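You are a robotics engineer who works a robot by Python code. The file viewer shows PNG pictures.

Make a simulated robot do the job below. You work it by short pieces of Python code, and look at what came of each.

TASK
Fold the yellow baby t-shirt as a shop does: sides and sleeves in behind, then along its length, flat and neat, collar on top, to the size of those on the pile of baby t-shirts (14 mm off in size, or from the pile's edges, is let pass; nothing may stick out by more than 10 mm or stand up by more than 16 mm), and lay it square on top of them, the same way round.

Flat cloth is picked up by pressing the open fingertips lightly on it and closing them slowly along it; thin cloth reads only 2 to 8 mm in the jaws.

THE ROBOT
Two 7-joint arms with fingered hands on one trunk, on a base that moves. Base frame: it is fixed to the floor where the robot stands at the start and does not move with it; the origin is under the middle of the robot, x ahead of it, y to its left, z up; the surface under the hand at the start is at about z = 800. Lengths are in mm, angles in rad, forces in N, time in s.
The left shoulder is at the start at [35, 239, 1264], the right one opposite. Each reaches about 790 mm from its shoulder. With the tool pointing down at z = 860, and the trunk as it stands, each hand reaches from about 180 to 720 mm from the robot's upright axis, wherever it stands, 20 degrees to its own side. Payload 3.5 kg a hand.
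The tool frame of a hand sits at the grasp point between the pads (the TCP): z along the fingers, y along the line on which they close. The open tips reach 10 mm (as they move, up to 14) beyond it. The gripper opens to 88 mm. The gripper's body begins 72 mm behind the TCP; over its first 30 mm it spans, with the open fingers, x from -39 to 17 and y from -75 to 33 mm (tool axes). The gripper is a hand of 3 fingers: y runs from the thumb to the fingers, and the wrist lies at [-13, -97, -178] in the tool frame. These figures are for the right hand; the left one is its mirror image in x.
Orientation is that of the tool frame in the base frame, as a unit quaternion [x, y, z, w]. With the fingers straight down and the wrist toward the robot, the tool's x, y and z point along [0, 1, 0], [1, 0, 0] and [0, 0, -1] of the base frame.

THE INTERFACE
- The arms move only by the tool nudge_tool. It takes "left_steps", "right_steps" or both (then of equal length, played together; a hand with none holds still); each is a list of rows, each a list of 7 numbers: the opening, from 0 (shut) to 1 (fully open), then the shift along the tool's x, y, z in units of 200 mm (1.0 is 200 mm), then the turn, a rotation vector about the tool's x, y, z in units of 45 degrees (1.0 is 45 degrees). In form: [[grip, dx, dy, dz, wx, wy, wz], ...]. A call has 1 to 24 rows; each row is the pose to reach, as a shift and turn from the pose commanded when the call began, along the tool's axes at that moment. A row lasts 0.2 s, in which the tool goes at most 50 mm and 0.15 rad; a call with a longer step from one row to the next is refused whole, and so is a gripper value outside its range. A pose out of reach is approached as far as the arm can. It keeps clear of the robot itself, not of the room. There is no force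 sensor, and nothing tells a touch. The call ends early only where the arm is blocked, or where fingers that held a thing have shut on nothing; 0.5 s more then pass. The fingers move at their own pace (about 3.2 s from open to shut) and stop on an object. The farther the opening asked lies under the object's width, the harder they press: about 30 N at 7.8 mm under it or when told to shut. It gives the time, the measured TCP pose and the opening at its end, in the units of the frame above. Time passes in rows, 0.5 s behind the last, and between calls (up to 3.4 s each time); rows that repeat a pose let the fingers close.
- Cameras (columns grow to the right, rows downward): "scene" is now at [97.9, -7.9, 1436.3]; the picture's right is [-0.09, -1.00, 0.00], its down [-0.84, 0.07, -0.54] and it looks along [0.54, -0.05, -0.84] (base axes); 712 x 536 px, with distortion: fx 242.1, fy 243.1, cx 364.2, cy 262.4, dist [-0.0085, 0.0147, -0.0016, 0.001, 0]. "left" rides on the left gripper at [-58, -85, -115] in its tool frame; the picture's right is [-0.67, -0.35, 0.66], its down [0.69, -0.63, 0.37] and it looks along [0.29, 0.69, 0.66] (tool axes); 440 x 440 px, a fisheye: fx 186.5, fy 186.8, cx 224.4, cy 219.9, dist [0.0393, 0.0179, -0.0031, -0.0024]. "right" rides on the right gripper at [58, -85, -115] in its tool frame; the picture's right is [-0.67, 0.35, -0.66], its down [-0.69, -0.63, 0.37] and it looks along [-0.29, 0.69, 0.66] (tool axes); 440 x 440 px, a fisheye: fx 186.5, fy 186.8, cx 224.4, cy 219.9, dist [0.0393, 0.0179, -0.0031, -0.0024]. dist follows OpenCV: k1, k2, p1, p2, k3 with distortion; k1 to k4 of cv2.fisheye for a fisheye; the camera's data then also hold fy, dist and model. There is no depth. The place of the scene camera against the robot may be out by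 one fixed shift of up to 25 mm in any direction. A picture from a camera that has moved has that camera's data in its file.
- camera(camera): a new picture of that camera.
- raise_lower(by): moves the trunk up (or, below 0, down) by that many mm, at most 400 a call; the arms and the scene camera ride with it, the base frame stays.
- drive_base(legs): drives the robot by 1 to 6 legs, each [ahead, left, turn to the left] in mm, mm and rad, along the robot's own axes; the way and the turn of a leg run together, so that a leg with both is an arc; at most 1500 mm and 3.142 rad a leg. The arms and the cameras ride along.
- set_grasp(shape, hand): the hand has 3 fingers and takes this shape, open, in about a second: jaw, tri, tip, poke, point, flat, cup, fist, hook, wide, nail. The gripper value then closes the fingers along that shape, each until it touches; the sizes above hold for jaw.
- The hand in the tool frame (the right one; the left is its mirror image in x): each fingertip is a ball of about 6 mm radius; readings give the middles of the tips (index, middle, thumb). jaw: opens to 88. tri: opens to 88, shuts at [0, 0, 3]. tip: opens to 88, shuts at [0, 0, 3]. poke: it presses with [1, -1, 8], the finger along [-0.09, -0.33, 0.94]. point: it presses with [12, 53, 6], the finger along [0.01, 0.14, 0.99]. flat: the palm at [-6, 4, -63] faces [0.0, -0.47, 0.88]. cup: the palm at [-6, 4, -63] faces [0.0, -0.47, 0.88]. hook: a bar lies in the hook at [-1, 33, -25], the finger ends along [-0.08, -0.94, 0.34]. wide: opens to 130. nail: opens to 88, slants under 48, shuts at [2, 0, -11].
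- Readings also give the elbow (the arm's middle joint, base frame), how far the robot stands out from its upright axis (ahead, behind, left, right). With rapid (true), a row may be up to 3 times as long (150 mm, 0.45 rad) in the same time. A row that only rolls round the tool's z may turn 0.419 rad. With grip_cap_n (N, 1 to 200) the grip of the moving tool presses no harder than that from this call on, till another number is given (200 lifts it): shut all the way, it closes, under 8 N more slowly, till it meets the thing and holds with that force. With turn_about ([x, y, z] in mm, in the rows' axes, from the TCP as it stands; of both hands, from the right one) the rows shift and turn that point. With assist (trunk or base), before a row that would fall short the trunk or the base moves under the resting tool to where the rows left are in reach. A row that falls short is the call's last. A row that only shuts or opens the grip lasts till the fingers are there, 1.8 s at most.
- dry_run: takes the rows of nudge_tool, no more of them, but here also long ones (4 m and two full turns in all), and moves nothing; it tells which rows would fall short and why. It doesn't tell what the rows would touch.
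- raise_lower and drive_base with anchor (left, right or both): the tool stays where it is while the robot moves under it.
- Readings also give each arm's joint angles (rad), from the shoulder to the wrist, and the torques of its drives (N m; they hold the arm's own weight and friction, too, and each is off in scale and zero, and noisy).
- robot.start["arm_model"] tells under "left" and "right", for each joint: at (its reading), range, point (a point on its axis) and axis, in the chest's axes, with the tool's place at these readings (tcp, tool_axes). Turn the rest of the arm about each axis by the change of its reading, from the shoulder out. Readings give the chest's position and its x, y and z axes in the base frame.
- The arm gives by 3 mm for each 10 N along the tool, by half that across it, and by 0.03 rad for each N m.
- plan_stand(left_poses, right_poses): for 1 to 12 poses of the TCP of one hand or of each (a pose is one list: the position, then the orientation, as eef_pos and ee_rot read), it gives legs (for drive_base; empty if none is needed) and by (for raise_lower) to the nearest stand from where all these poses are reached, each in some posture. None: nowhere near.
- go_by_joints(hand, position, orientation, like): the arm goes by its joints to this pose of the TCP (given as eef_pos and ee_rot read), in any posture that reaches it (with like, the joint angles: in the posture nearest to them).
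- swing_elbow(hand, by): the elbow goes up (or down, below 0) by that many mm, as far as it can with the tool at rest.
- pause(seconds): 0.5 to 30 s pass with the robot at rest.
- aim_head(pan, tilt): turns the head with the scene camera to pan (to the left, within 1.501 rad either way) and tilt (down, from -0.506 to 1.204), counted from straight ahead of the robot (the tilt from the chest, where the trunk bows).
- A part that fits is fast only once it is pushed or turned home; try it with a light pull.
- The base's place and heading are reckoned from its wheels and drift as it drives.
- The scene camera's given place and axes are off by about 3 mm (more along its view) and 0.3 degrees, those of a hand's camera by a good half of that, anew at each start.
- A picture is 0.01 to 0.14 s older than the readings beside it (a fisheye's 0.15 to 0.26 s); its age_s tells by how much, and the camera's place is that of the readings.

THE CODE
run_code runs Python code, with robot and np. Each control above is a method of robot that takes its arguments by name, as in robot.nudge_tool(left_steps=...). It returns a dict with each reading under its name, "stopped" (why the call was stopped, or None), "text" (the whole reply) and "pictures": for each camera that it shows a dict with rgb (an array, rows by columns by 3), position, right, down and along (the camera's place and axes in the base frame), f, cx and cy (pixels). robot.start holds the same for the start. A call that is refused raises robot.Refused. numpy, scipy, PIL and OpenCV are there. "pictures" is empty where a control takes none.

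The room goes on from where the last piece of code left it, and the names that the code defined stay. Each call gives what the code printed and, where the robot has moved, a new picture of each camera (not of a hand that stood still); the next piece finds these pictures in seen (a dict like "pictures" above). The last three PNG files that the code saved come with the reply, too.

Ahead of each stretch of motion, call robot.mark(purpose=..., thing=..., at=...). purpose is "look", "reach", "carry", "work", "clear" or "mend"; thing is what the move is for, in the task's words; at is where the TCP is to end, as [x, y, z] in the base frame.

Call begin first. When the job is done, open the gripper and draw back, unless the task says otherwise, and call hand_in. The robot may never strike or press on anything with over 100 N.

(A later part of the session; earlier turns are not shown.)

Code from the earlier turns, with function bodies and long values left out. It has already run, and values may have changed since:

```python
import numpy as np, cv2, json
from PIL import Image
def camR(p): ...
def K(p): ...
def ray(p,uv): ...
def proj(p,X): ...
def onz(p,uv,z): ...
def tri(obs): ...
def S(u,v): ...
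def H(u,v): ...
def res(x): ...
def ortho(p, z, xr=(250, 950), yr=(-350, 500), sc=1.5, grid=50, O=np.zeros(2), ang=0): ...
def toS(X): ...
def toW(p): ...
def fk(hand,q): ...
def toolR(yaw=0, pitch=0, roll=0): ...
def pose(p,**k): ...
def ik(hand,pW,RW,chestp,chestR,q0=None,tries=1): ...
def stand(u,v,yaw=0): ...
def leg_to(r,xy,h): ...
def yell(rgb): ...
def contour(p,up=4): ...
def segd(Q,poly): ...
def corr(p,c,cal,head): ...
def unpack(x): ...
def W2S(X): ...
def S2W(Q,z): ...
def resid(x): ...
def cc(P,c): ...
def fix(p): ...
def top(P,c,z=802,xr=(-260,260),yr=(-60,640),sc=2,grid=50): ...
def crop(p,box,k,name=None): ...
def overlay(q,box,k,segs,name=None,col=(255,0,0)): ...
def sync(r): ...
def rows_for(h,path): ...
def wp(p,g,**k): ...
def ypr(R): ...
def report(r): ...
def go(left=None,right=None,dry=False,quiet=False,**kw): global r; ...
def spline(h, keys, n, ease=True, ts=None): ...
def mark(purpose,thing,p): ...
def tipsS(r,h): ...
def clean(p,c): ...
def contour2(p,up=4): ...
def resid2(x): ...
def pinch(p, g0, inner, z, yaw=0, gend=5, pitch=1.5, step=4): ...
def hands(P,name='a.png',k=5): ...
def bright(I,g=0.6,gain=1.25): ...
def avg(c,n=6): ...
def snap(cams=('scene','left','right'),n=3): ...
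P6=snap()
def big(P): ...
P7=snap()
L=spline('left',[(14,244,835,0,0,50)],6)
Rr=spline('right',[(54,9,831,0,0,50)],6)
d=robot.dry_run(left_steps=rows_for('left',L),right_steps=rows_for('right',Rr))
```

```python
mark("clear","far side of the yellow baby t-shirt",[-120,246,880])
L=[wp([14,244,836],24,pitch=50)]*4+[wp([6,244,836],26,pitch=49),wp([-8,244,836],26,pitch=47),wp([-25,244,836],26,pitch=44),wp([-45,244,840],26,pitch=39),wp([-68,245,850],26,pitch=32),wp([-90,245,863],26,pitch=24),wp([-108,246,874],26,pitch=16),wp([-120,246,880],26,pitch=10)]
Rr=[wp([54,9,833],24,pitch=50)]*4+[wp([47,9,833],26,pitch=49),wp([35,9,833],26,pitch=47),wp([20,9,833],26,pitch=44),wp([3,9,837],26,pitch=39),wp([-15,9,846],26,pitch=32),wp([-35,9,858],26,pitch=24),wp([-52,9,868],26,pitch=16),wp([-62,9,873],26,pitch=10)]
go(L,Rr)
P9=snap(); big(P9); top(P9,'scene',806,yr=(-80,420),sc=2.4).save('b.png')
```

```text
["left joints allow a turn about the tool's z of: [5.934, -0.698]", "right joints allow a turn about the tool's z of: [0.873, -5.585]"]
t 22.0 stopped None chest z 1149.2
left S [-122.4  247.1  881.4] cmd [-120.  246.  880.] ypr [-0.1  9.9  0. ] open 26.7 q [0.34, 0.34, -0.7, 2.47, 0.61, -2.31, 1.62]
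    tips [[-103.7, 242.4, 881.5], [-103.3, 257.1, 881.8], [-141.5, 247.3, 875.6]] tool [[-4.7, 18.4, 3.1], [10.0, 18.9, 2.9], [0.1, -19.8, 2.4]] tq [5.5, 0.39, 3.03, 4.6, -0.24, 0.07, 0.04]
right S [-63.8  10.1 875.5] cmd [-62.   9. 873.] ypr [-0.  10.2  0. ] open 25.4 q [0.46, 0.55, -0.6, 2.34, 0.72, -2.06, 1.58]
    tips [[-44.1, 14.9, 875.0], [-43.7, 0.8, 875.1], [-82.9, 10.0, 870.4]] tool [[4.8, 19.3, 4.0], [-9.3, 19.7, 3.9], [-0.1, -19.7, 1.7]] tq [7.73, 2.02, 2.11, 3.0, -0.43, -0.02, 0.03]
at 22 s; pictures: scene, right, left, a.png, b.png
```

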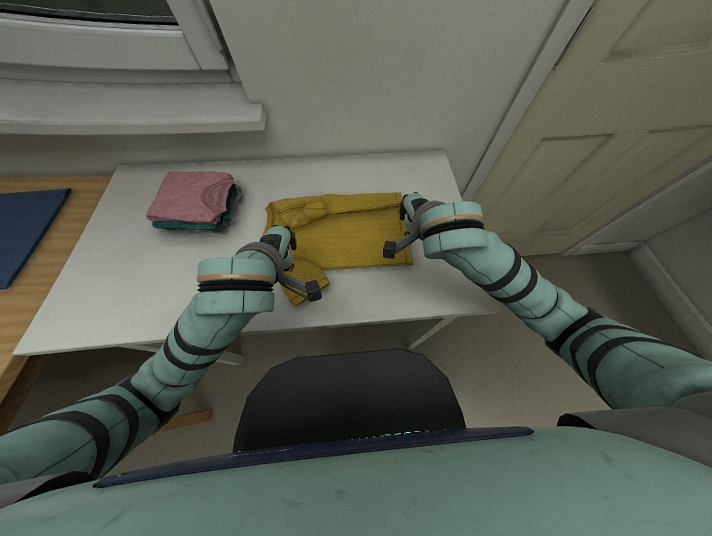

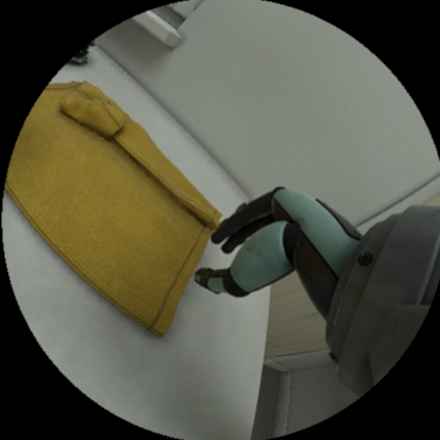

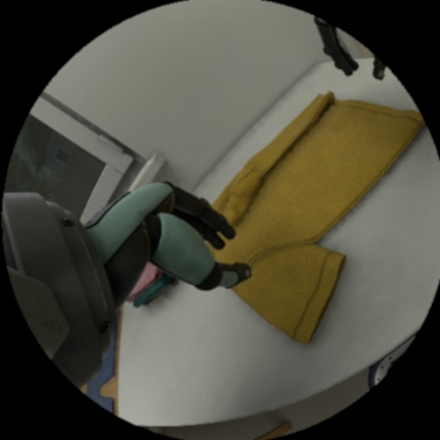

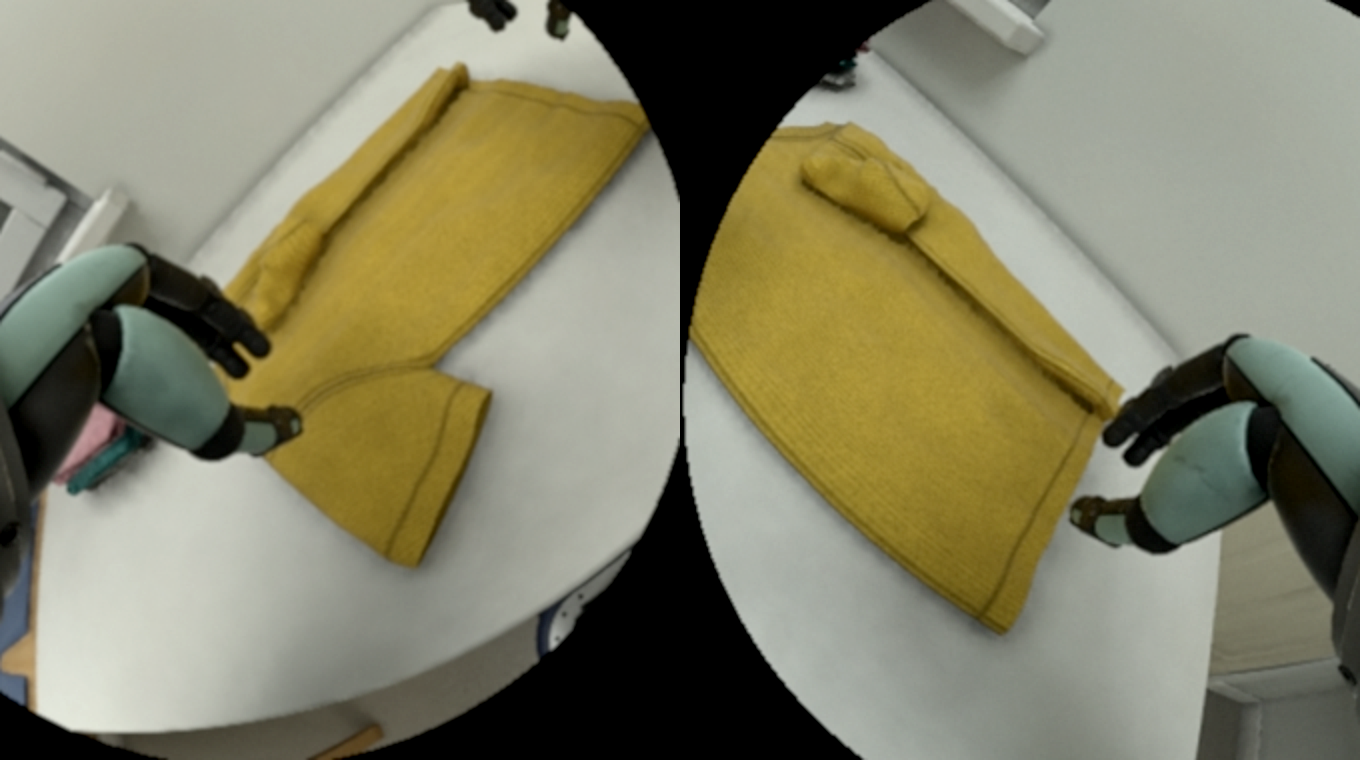

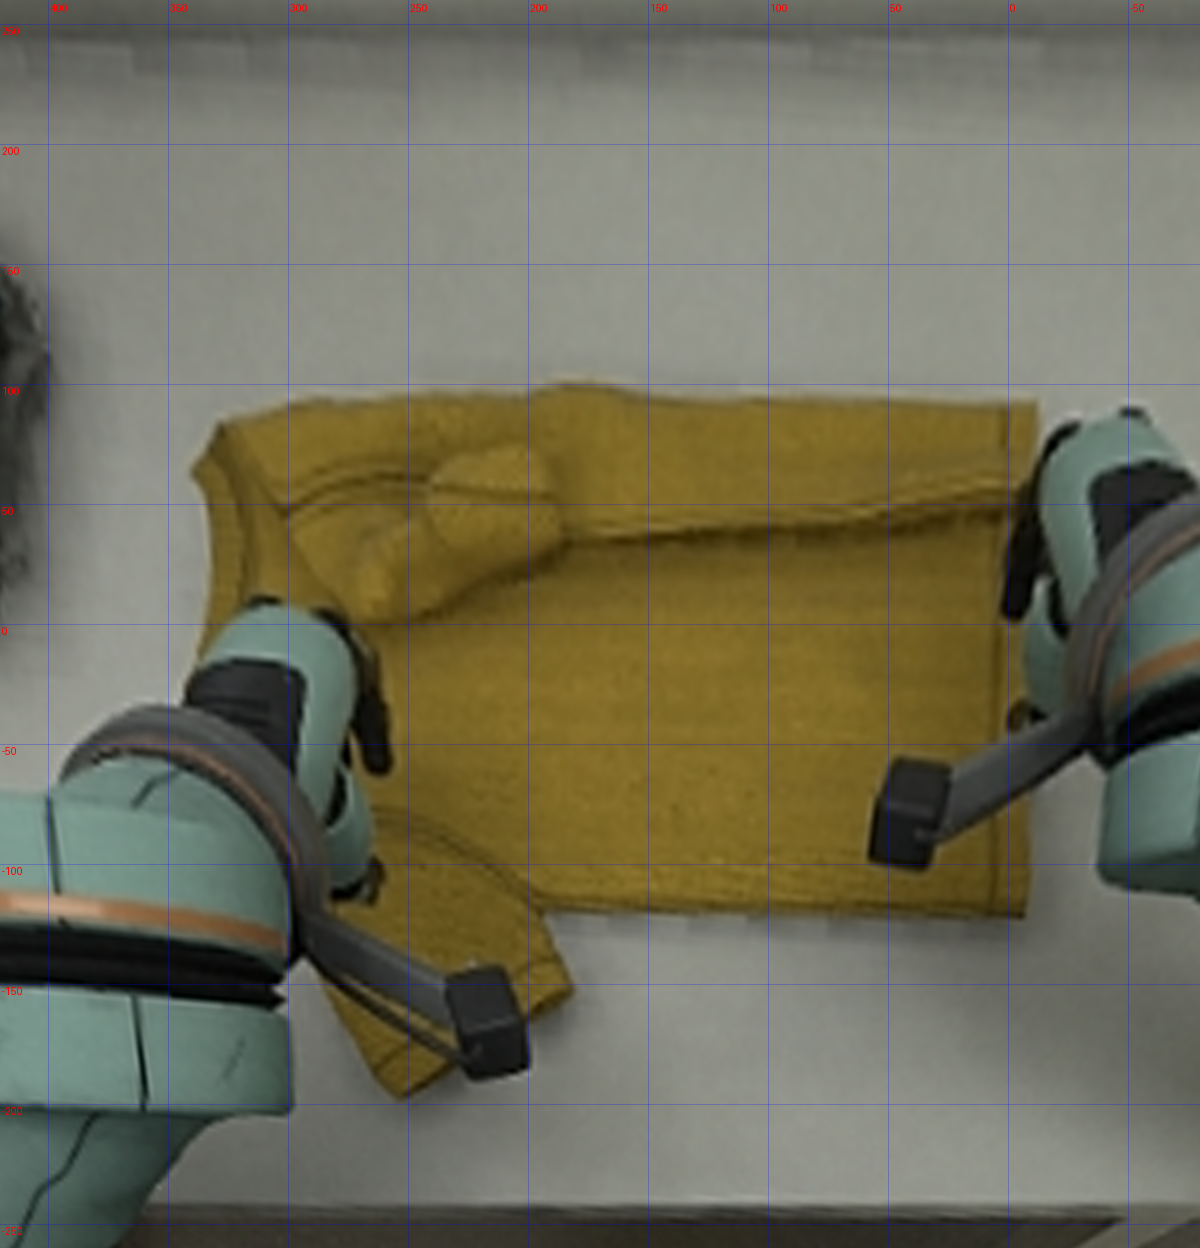

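```python
P9=snap(n=8)
a=bright(crop(P9['scene'],(255,185,345,240),12),.9,1.6)
b=bright(crop(P9['right'],(45,70,135,145),12),.9,1.8)
a.save('a.png'); b.save('b.png')
a=bright(crop(P9['left'],(205,150,285,240),9),.9,1.9); b=bright(crop(P9['right'],(160,160,240,250),9),.9,1.8)
Image.fromarray(np.hstack([a,b])).save('c.png')
```

```text
at 22 s; pictures: a.png, b.png, c.png
```

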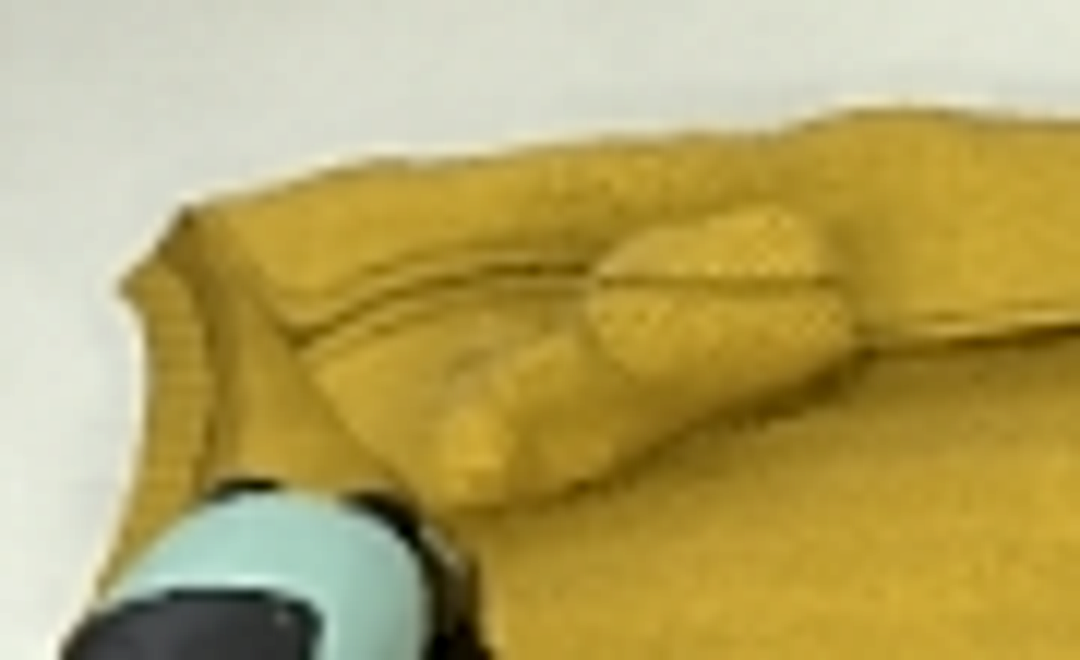

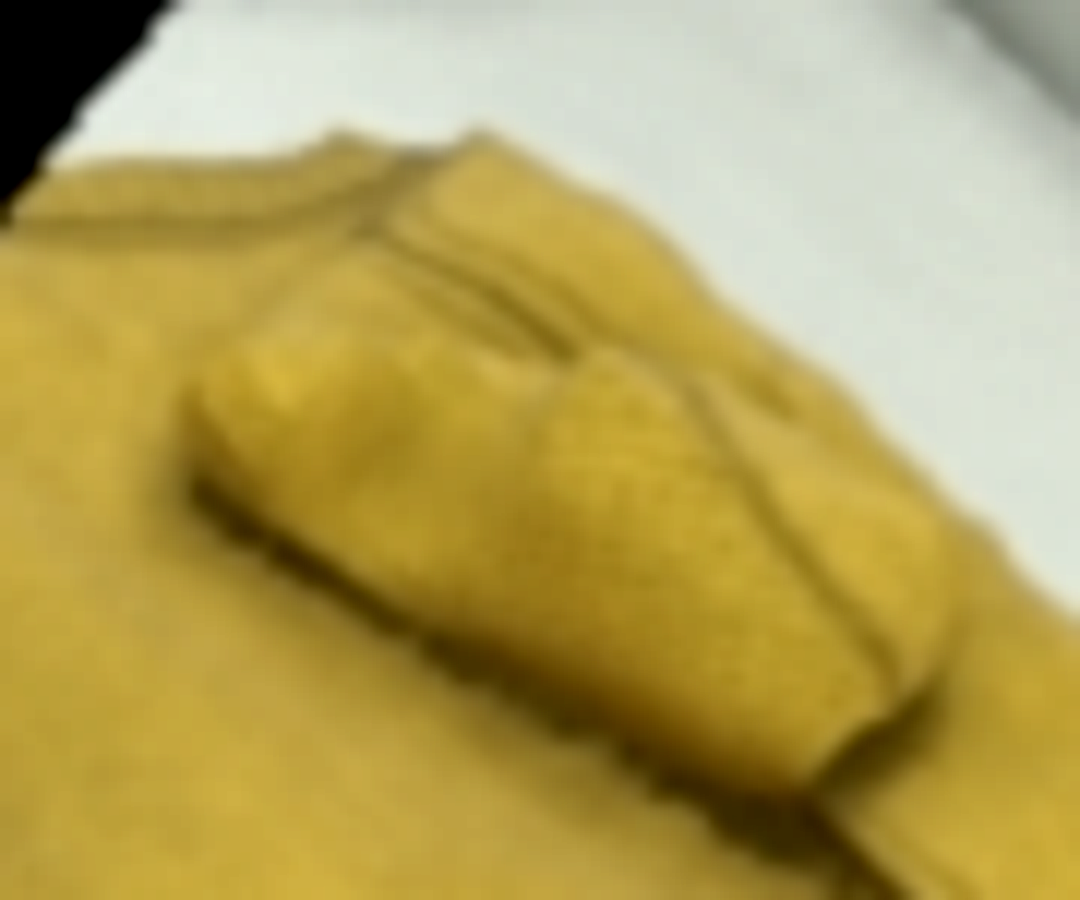

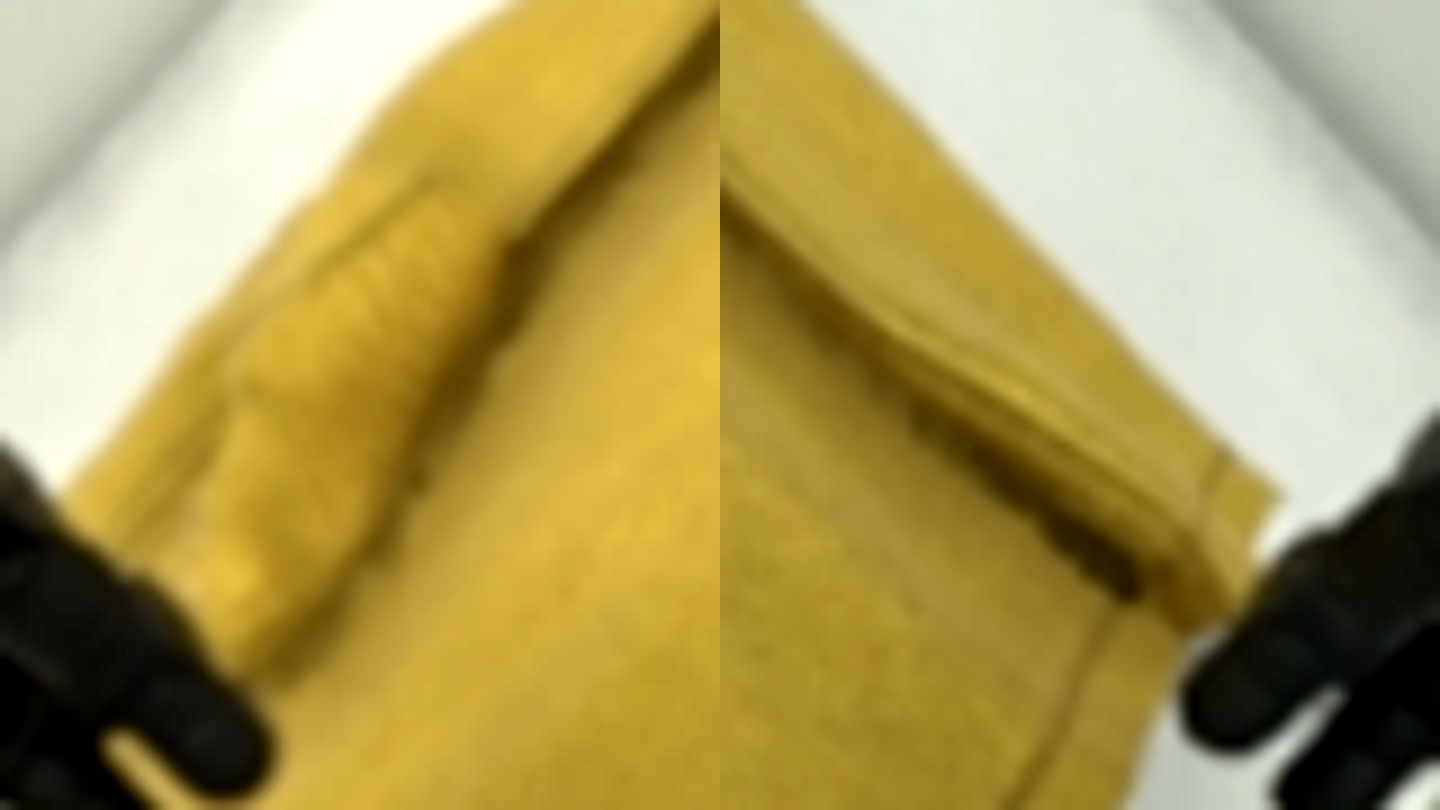

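```python
def px(box0,k,u,v): return np.array([box0[0]+(u+.5)/k-.5,box0[1]+(v+.5)/k-.5])
def T(P,**o):
    X,e=tri([(cc(P,c),uv) for c,uv in o.items()]); return toS(X),e
sb,rb,lb=(255,185),(45,70),(205,150)
print('stitch corner',T(P9,scene=px(sb,12,835,280),right=px(rb,12,900,690)))
print('stitch corner L',T(P9,left=px(lb,9,440,180),right=px(rb,12,900,690)))
print('stitch other',T(P9,scene=px(sb,12,595,282),right=px(rb,12,690,385)))
print('roll end',T(P9,scene=px(sb,12,475,440),right=px(rb,12,240,370)))
print('shoulder seam',T(P9,scene=px(sb,12,292,345),right=px(rb,12,365,228)))
print('collar tip',T(P9,scene=px(sb,12,122,288),right=px(rb,12,338,132)))
print('shoulder fold',T(P9,scene=px(sb,12,188,208),right=px(rb,12,480,130)))
print('armpit',T(P9,scene=px(sb,12,858,345),right=px(rb,12,815,795)))
a=top(P9,'right',812,xr=(-40,130),yr=(-40,360),sc=3.5,grid=20); b=top(P9,'scene',812,xr=(-40,130),yr=(-40,360),sc=3.5,grid=20)
bright(Image.fromarray(np.vstack([a,b])),.9,1.6).save('a.png')
```

```text
stitch corner (array([ 33.8, 187.8, 828.4]), [array([-0.2,  0.4]), array([ 0.7, -0.1])])
stitch corner L (array([ 32.9, 188.1, 829.1]), [array([0.5, 0.3]), array([ 0.3, -0.6])])
stitch other (array([ 32. , 233.5, 836.6]), [array([ 0.1, -0.3]), array([-0.5,  0.1])])
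roll end (array([ -5.5, 258.2, 829.4]), [array([-0.3,  1.9]), array([ 3.3, -1.5])])
shoulder seam (array([ 37.9, 300.1, 814.8]), [array([-0.,  0.]), array([ 0., -0.])])
collar tip (array([ 63.5, 340.9, 803.9]), [array([-0.1,  0.4]), array([ 0.5, -0.2])])
shoulder fold (array([ 75.9, 325.3, 812.9]), [array([-0.1,  0.5]), array([ 0.7, -0.2])])
armpit (array([ 24.2, 184.9, 818.2]), [array([-0.3,  0.7]), array([ 1.4, -0.3])])
at 22 s; pictures: a.png
```

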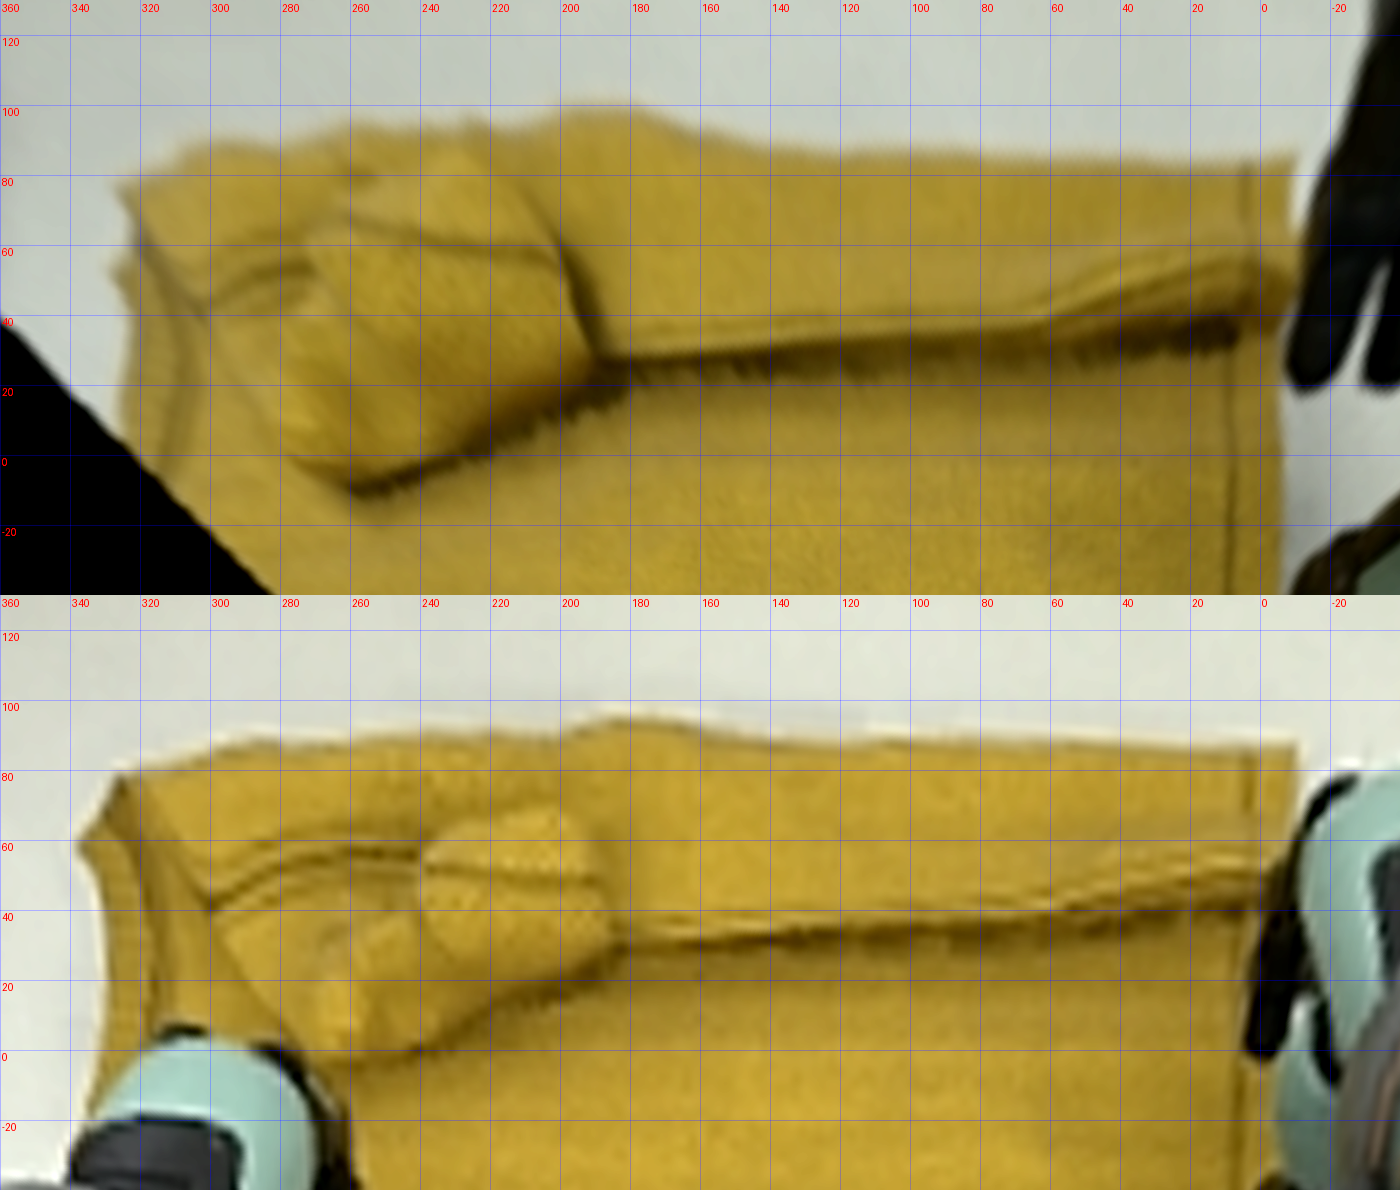

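```python
mark("mend","rolled far sleeve of the yellow baby t-shirt",[-45,234,818])
L=spline('left',[(10,244,876,8,0,0),(62,243,852,8,0,-3),(65,243,824,8,0,-5)],11)
Rr=spline('right',[(30,12,865,8,0,0),(70,14,845,8,0,-3),(73,14,820,8,0,-5)],11)
for t in np.linspace(0,1,11)[1:]:
    L.append(wp([65-112*t,243-9*t,824-8*t],8,pitch=-5+10*t)); Rr.append(wp([73-55*t,14,820-5*t],8,pitch=-5+10*t))
L+=[wp([-58,235,826],12,pitch=6),wp([-75,238,846],18,pitch=6),wp([-92,242,862],24,pitch=6)]
Rr+=[wp([10,14,825],12,pitch=6),wp([-8,12,845],18,pitch=6),wp([-28,10,860],24,pitch=6)]
go(L,Rr)
P10=snap(); big(P10); top(P10,'scene',808,yr=(-80,420),sc=2.4).save('b.png')
```

```text
["left joints allow a turn about the tool's z of: [5.76, -0.524]", "right joints allow a turn about the tool's z of: [1.047, -5.411]"]
t 27.3 stopped None chest z 1149.3
left S [-94.6 242.9 863.4] cmd [-92. 242. 862.] ypr [ 0.   5.9 -0.1] open 22.4 q [0.36, 0.27, -0.61, 2.34, 0.63, -2.23, 1.5]
    tips [[-76.2, 237.8, 861.3], [-75.9, 252.1, 861.9], [-113.2, 243.1, 859.0]] tool [[-5.1, 18.0, 4.0], [9.2, 18.4, 3.4], [0.2, -19.0, 2.5]] tq [6.59, 0.2, 3.17, 4.58, -0.07, 0.0, -0.03]
right S [-29.4  10.7 862.4] cmd [-28.  10. 860.] ypr [ 0.1  6.3 -0.1] open 22.8 q [0.51, 0.5, -0.54, 2.18, 0.77, -2.0, 1.47]
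    tips [[-10.8, 15.8, 862.3], [-11.4, 1.4, 861.4], [-47.4, 10.7, 859.0]] tool [[5.1, 18.5, 2.1], [-9.3, 17.8, 3.0], [0.0, -18.2, 1.4]] tq [9.13, 2.2, 2.13, 3.0, -0.27, 0.03, 0.02]
at 28 s; pictures: scene, right, left, a.png, b.png
```

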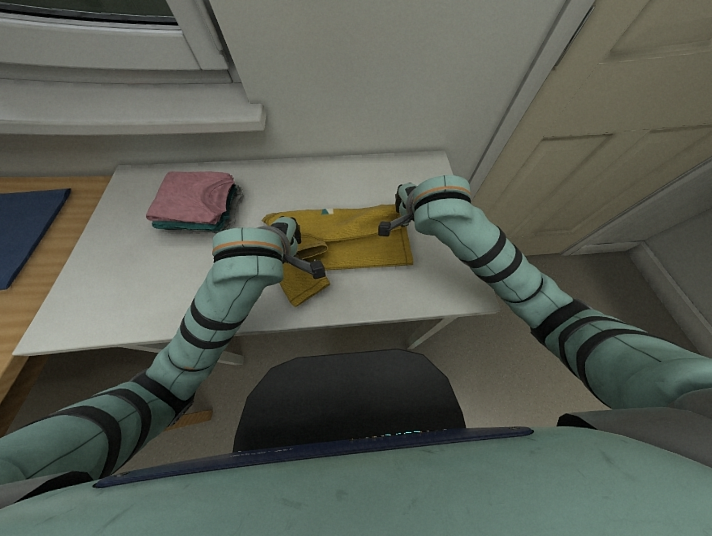

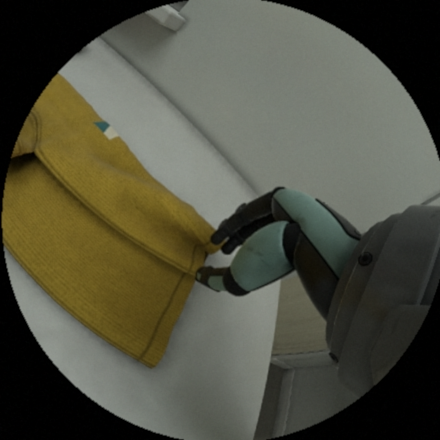

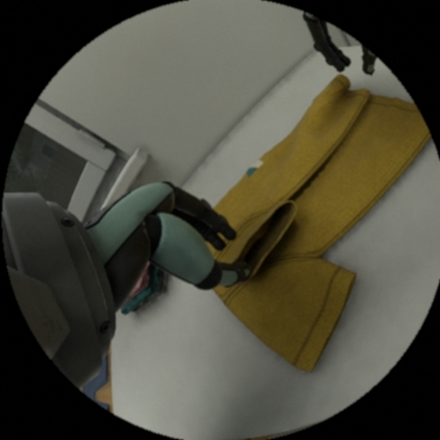

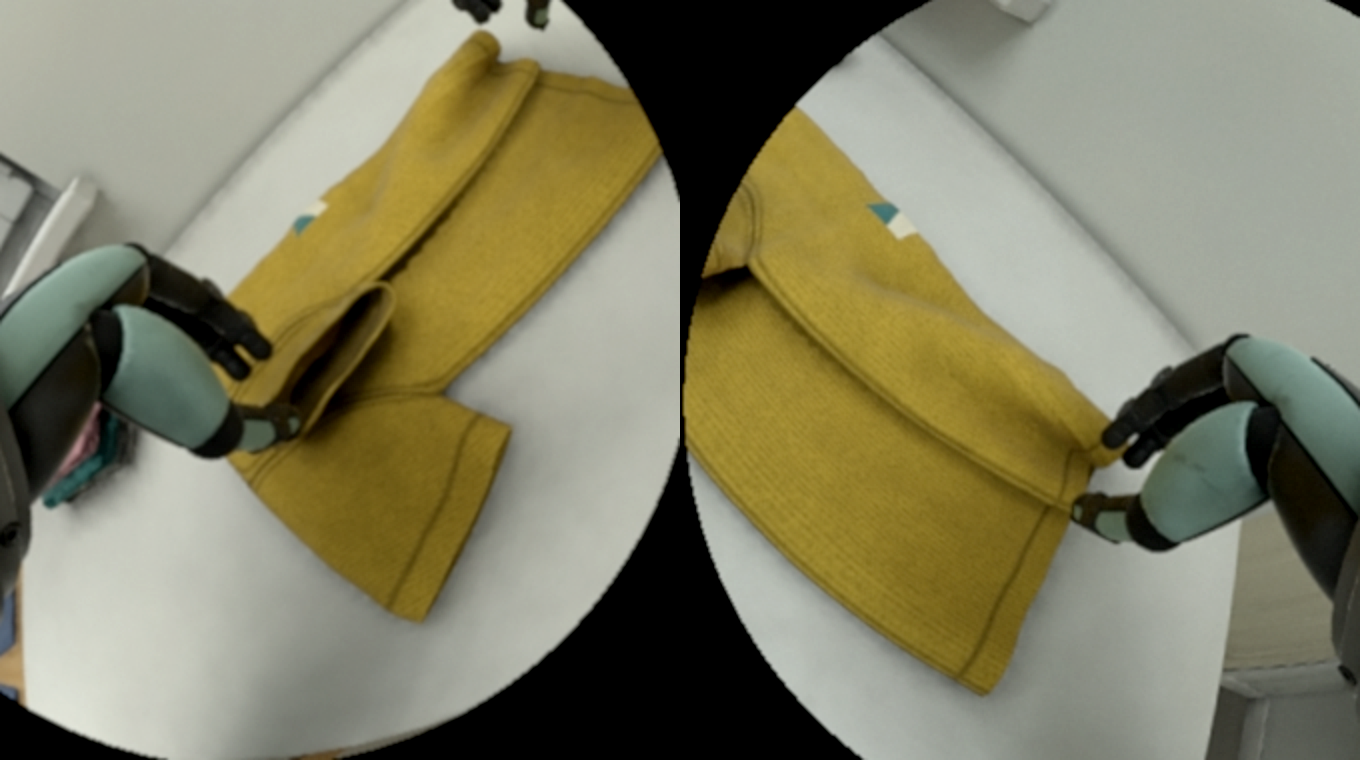

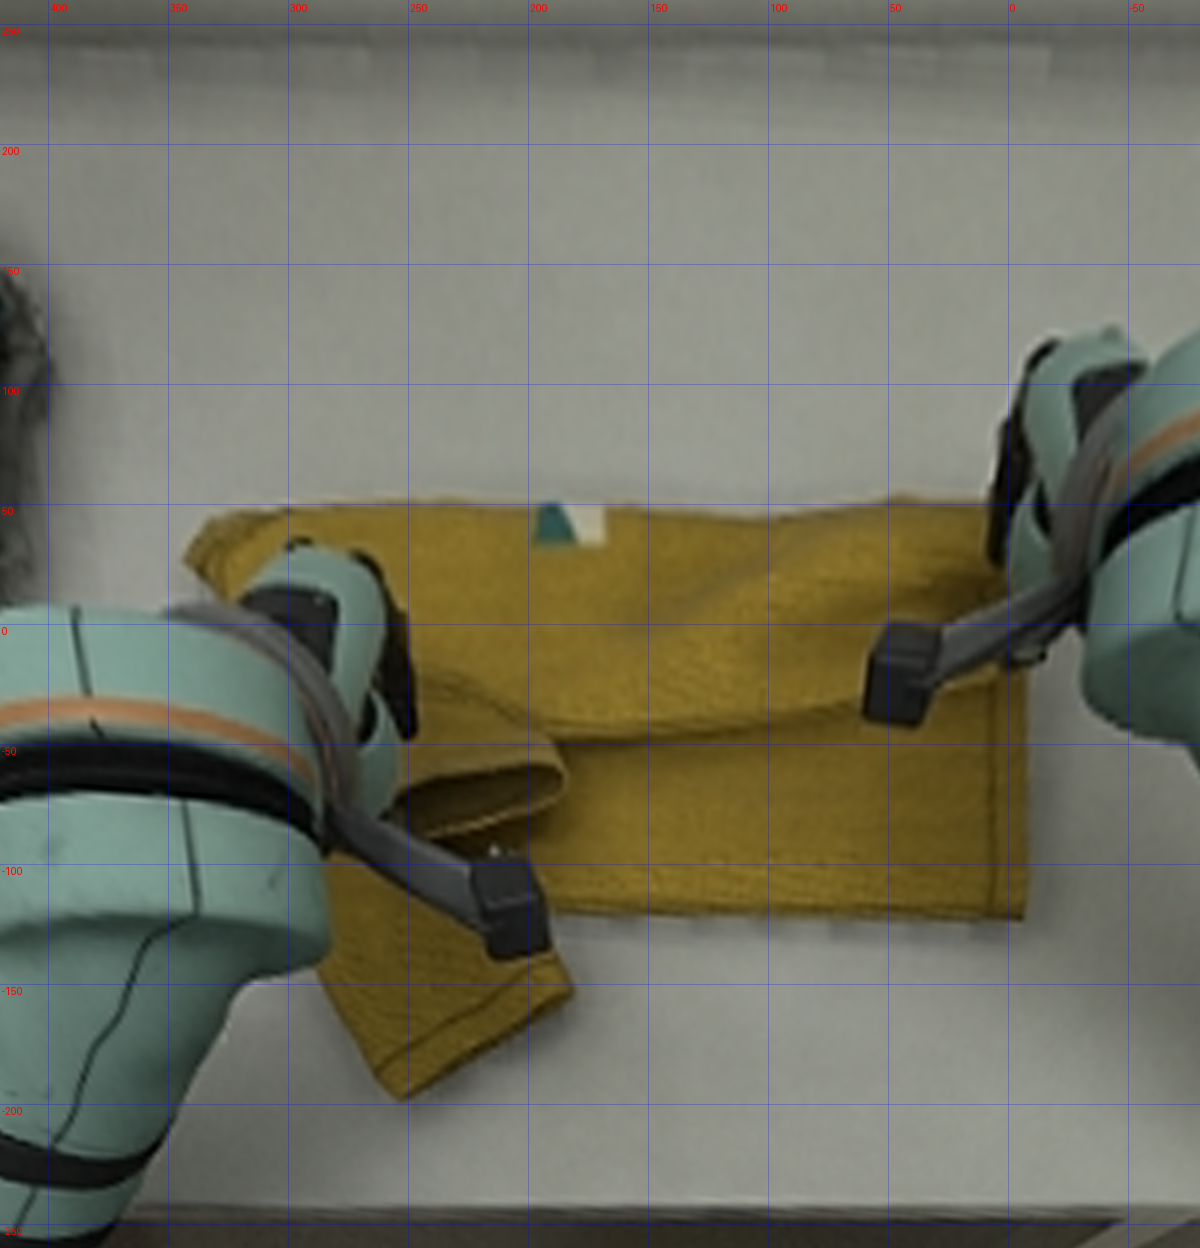

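```python
P10=snap(n=6)
bright(crop(P10['scene'],(255,195,425,285),9),.9,1.6).save('a.png')
bright(crop(P10['left'],(200,160,340,300),8),.9,1.9).save('b.png')
bright(crop(P10['right'],(0,100,240,320),5),.9,1.8).save('c.png')
```

```text
at 28 s; pictures: a.png, b.png, c.png
```

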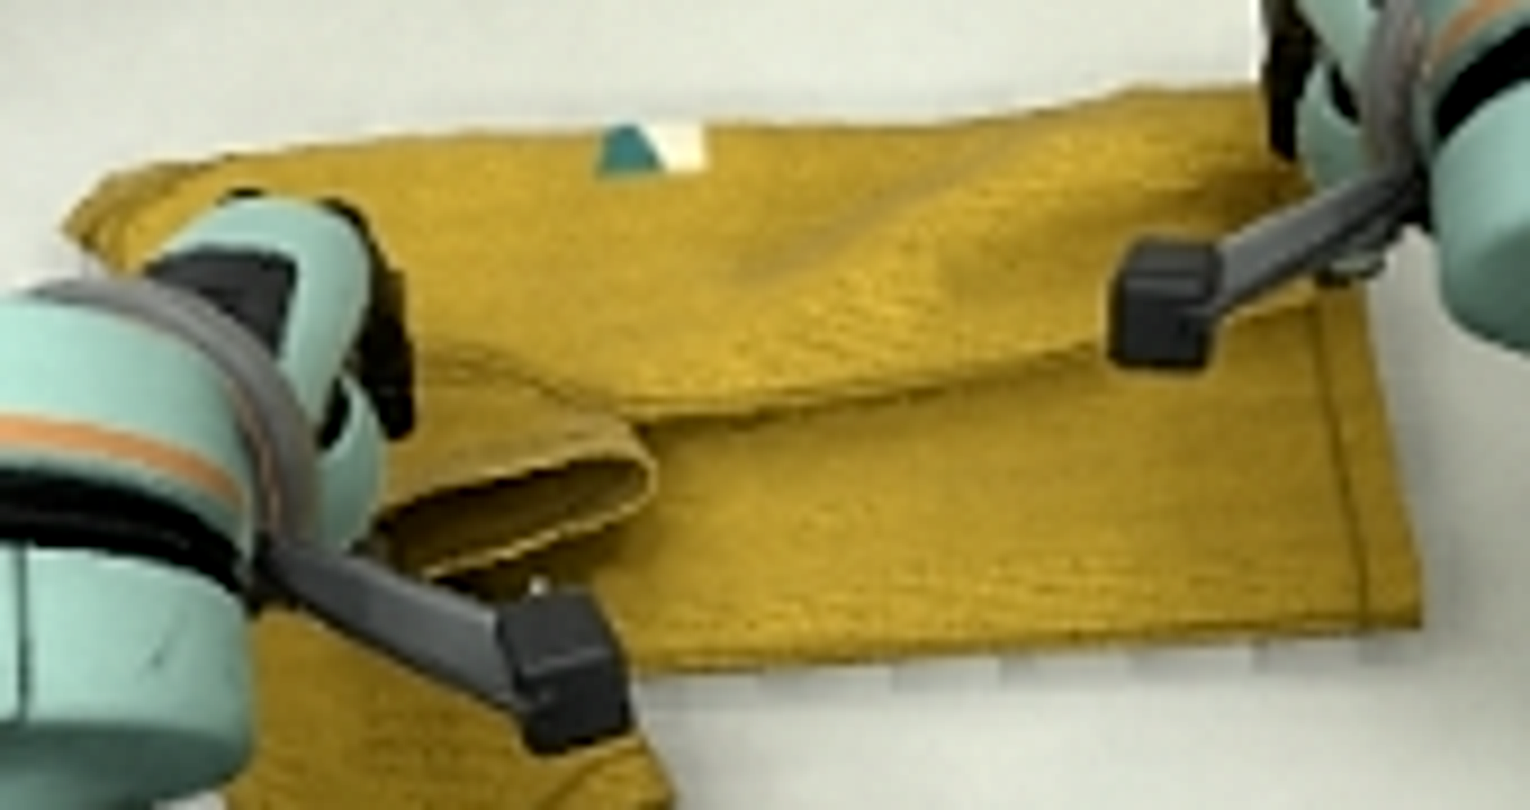

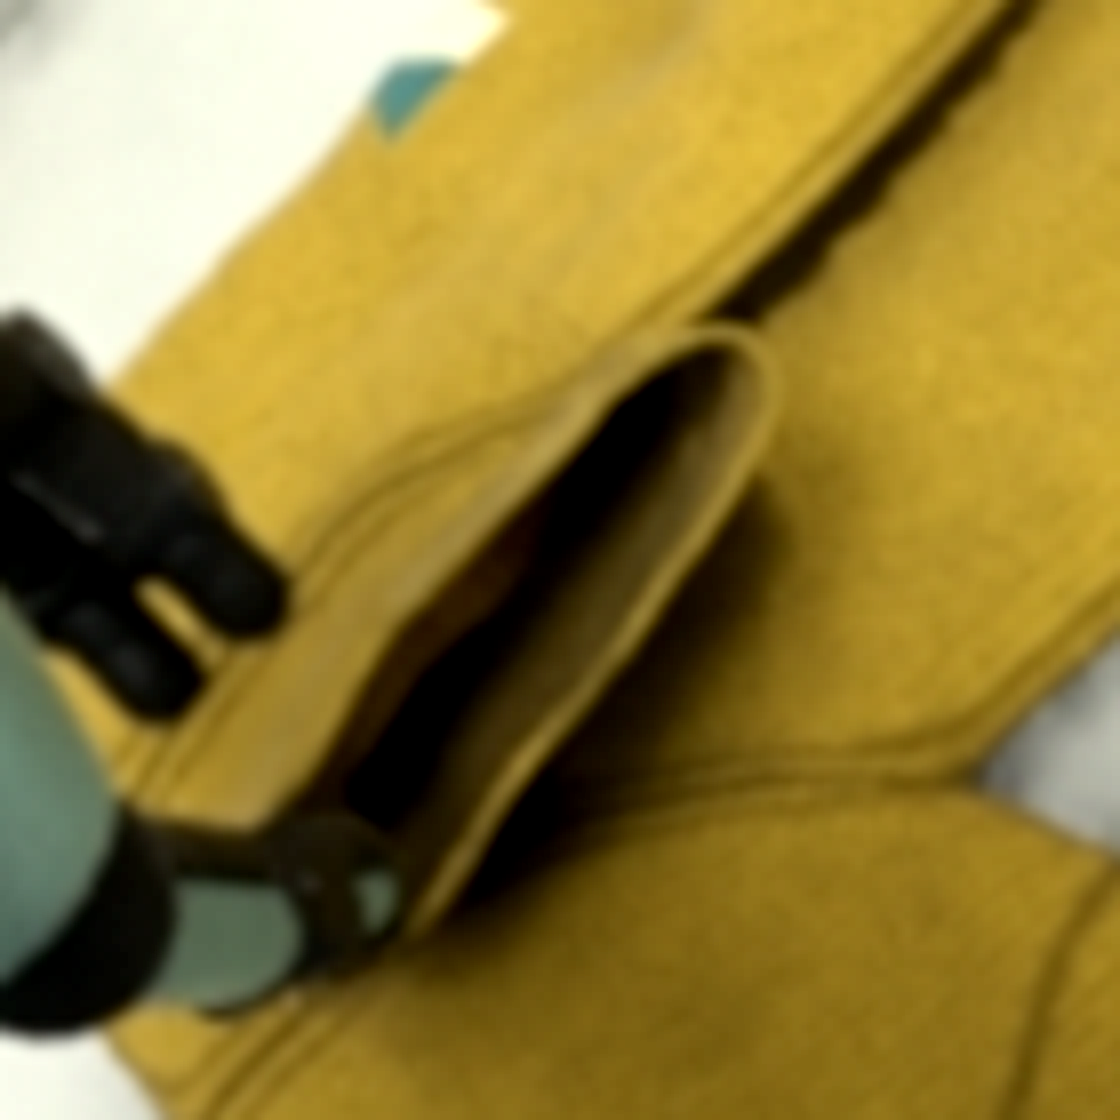

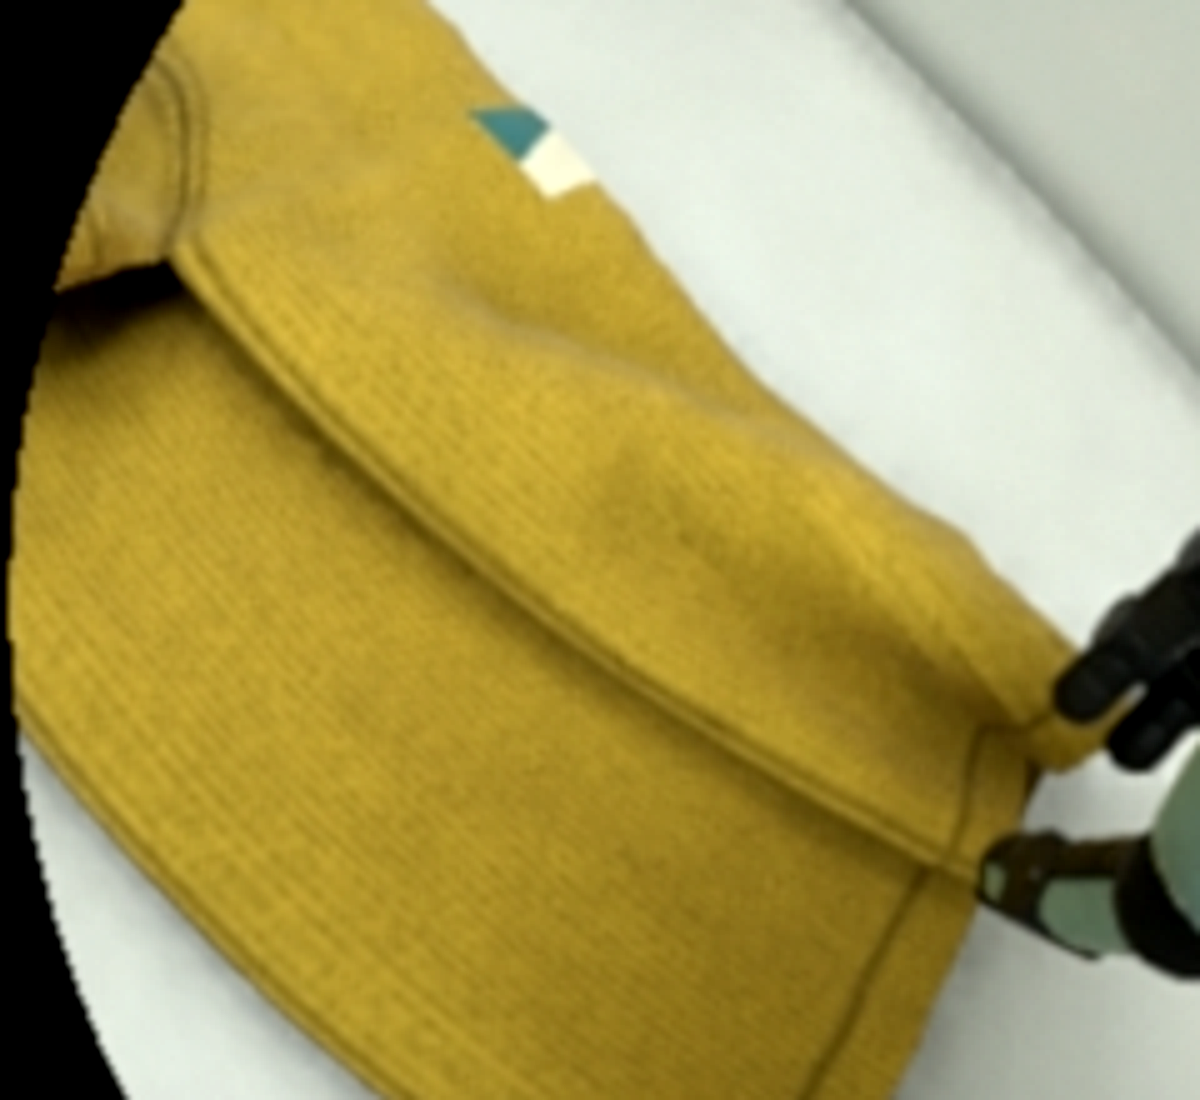

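```python
def curve3d(pa,A,pb,B):
    # points A in picture a, polyline B in picture b
    Bd=np.concatenate([np.linspace(B[i],B[i+1],40) for i in range(len(B)-1)]); rb_=ray(pb,Bd); out=[]
    for a in A:
        ra=ray(pa,a)[0]; n=np.cross(ra,pb['position']-pa['position']); n/=np.linalg.norm(n)
        j=np.argmin(np.abs(rb_@n)); X,e=tri([(pa,a),(pb,Bd[j])]); out.append(np.r_[toS(X),np.abs(e).max()])
    return np.array(out)
sb,lb,rb=(255,195),(200,160),(0,100)
s_,l_,r_=cc(P10,'scene'),cc(P10,'left'),cc(P10,'right')
print('upper lip\n',curve3d(s_,[px(sb,9,*p) for p in [(390,505),(450,485),(520,465),(600,445)]],l_,[px(lb,8,*p) for p in [(250,815),(330,730),(400,620),(520,510),(620,390),(700,325)]]))
print('lower lip\n',curve3d(s_,[px(sb,9,*p) for p in [(430,573),(500,555),(570,535),(630,505)]],l_,[px(lb,8,*p) for p in [(410,935),(490,830),(570,720),(680,570),(765,420)]]))
print('mouth end',T(P10,scene=px(sb,9,655,470),left=px(lb,8,770,365)))
print('patch',T(P10,scene=px(sb,9,596,178),left=px(lb,8,395,140),right=px(rb,5,468,113)))
print('patch2',T(P10,scene=px(sb,9,710,170),right=px(rb,5,550,198)))
print('armpit',T(P10,scene=px(sb,9,632,425),right=px(rb,5,175,258)))
print('hem stitch at flap edge',T(P10,scene=px(sb,9,1312,292),right=px(rb,5,942,862)))
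print('hem corner (L,R)',T(P10,left=np.array([100+538/2,60+65/2]),right=px(rb,5,985,885)))
print('ruck top (L,R)',T(P10,left=np.array([100+495/2,60+38/2]),right=px(rb,5,1065,765)))
print('flap edge\n',curve3d(s_,[px(sb,9,*p) for p in [(700,415),(800,400),(950,375),(1080,345),(1260,310)]],r_,[px(rb,5,*p) for p in [(175,258),(300,400),(450,545),(600,665),(800,790),(942,862)]]))
```

```text
upper lip
 [[-96.2 239.4 857.2   0. ]
 [-92.3 225.7 857.6   0.1]
 [-79.5 212.2 843.4   0. ]
 [-71.5 194.  837.1   0.1]]
lower lip
 [[-100.4  235.6  831.4    0.1]
 [-100.3  217.7  837.6    0.1]
 [ -97.7  200.8  840.1    0. ]
 [ -85.6  187.6  831.4    0.1]]
mouth end (array([-71.6, 181.5, 822.5]), [array([0.4, 0.3]), array([-1. ,  0.1])])
patch (array([ 18.4, 196.4, 824.4]), [array([-0.1,  0.4]), array([-0.2, -0.2]), array([ 0.7, -0.2])])
patch2 (array([ 18. , 165.7, 825.5]), [array([-0.1,  0.4]), array([ 0.7, -0.4])])
armpit (array([-59.6, 187.4, 826.8]), [array([-0. , -0.1]), array([-0.2,  0.3])])
hem stitch at flap edge (array([-29. ,   9. , 817.6]), [array([-0.2,  0.7]), array([ 1.3, -0.9])])
hem corner (L,R) (array([-23.5,  -4.2, 810.3]), [array([0.3, 0. ]), array([ 0. , -0.4])])
ruck top (L,R) (array([ -1.2,   1.9, 832.9]), [array([1. , 0.2]), array([ 0.3, -1.3])])
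flap edge
 [[-58.7 170.3 827.3   0. ]
 [-63.4 144.6 838.4   0. ]
 [-69.2 108.1 854.3   0. ]
 [-77.9  78.8 876.5   0.1]
 [-48.6  28.5 842.5   0. ]]
at 28 s; pictures: none, as the robot has not moved
```

```python
L=spline('left',[(-106,237,860,46,0,25),(-104,233,841,50,0,44)],9)
Rr=spline('right',[(-40,18,852,34,0,25),(-38,25,833,36,0,44)],9)
d=robot.dry_run(left_steps=rows_for('left',L),right_steps=rows_for('right',Rr)); print(d['text'][:300])
if 'every row is in reach' in d['text']:
    mark("mend","far flap of the yellow baby t-shirt",[-83,232,838])
    go(L,Rr)
    P11=snap(); big(P11); top(P11,'scene',815,yr=(-80,420),sc=2.4).save('b.png')
```

```text
every row is in reach
left fingertips at the last pose, as now bent (base frame): [[512.0, -22.0, 852.0], [507.0, -9.0, 853.0], [485.0, -27.0, 828.0]]
right fingertips at the last pose, as now bent (base frame): [[644.0, -183.0, 845.0], [649.0, -197.0, 845.0], [621.0, -198.0, 821.0]]
["left joints allow a turn about the tool's z of: [2.967, -1.222]", "right joints allow a turn about the tool's z of: [1.222, -2.618]"]
t 30.0 stopped None chest z 1148.5
left S [-106.4  233.7  842.8] cmd [-104.  233.  841.] ypr [ 0.3 44.  -0.4] open 49.2 q [0.34, 0.59, -1.19, 2.24, -0.47, -1.72, 1.92]
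    tips [[-82.0, 229.6, 861.2], [-82.8, 243.6, 862.5], [-126.8, 233.1, 819.9]] tool [[-4.2, 30.3, 3.7], [9.8, 30.7, 2.2], [-0.5, -30.6, 2.3]] tq [4.14, 2.16, 3.65, 5.42, -0.37, -0.15, -0.05]
right S [-39.9  26.1 835.1] cmd [-38.  25. 833.] ypr [ 0.1 44.   0. ] open 35.3 q [0.35, 0.64, -0.97, 2.13, -0.45, -1.42, 1.82]
    tips [[-21.2, 31.3, 848.9], [-19.7, 17.6, 849.6], [-55.7, 26.3, 817.5]] tool [[5.2, 23.1, 3.1], [-8.5, 24.6, 3.6], [0.3, -23.6, 1.7]] tq [5.83, 2.86, 2.43, 4.03, -0.49, -0.1, -0.01]
at 30 s; pictures: scene, right, left, a.png, b.png
```

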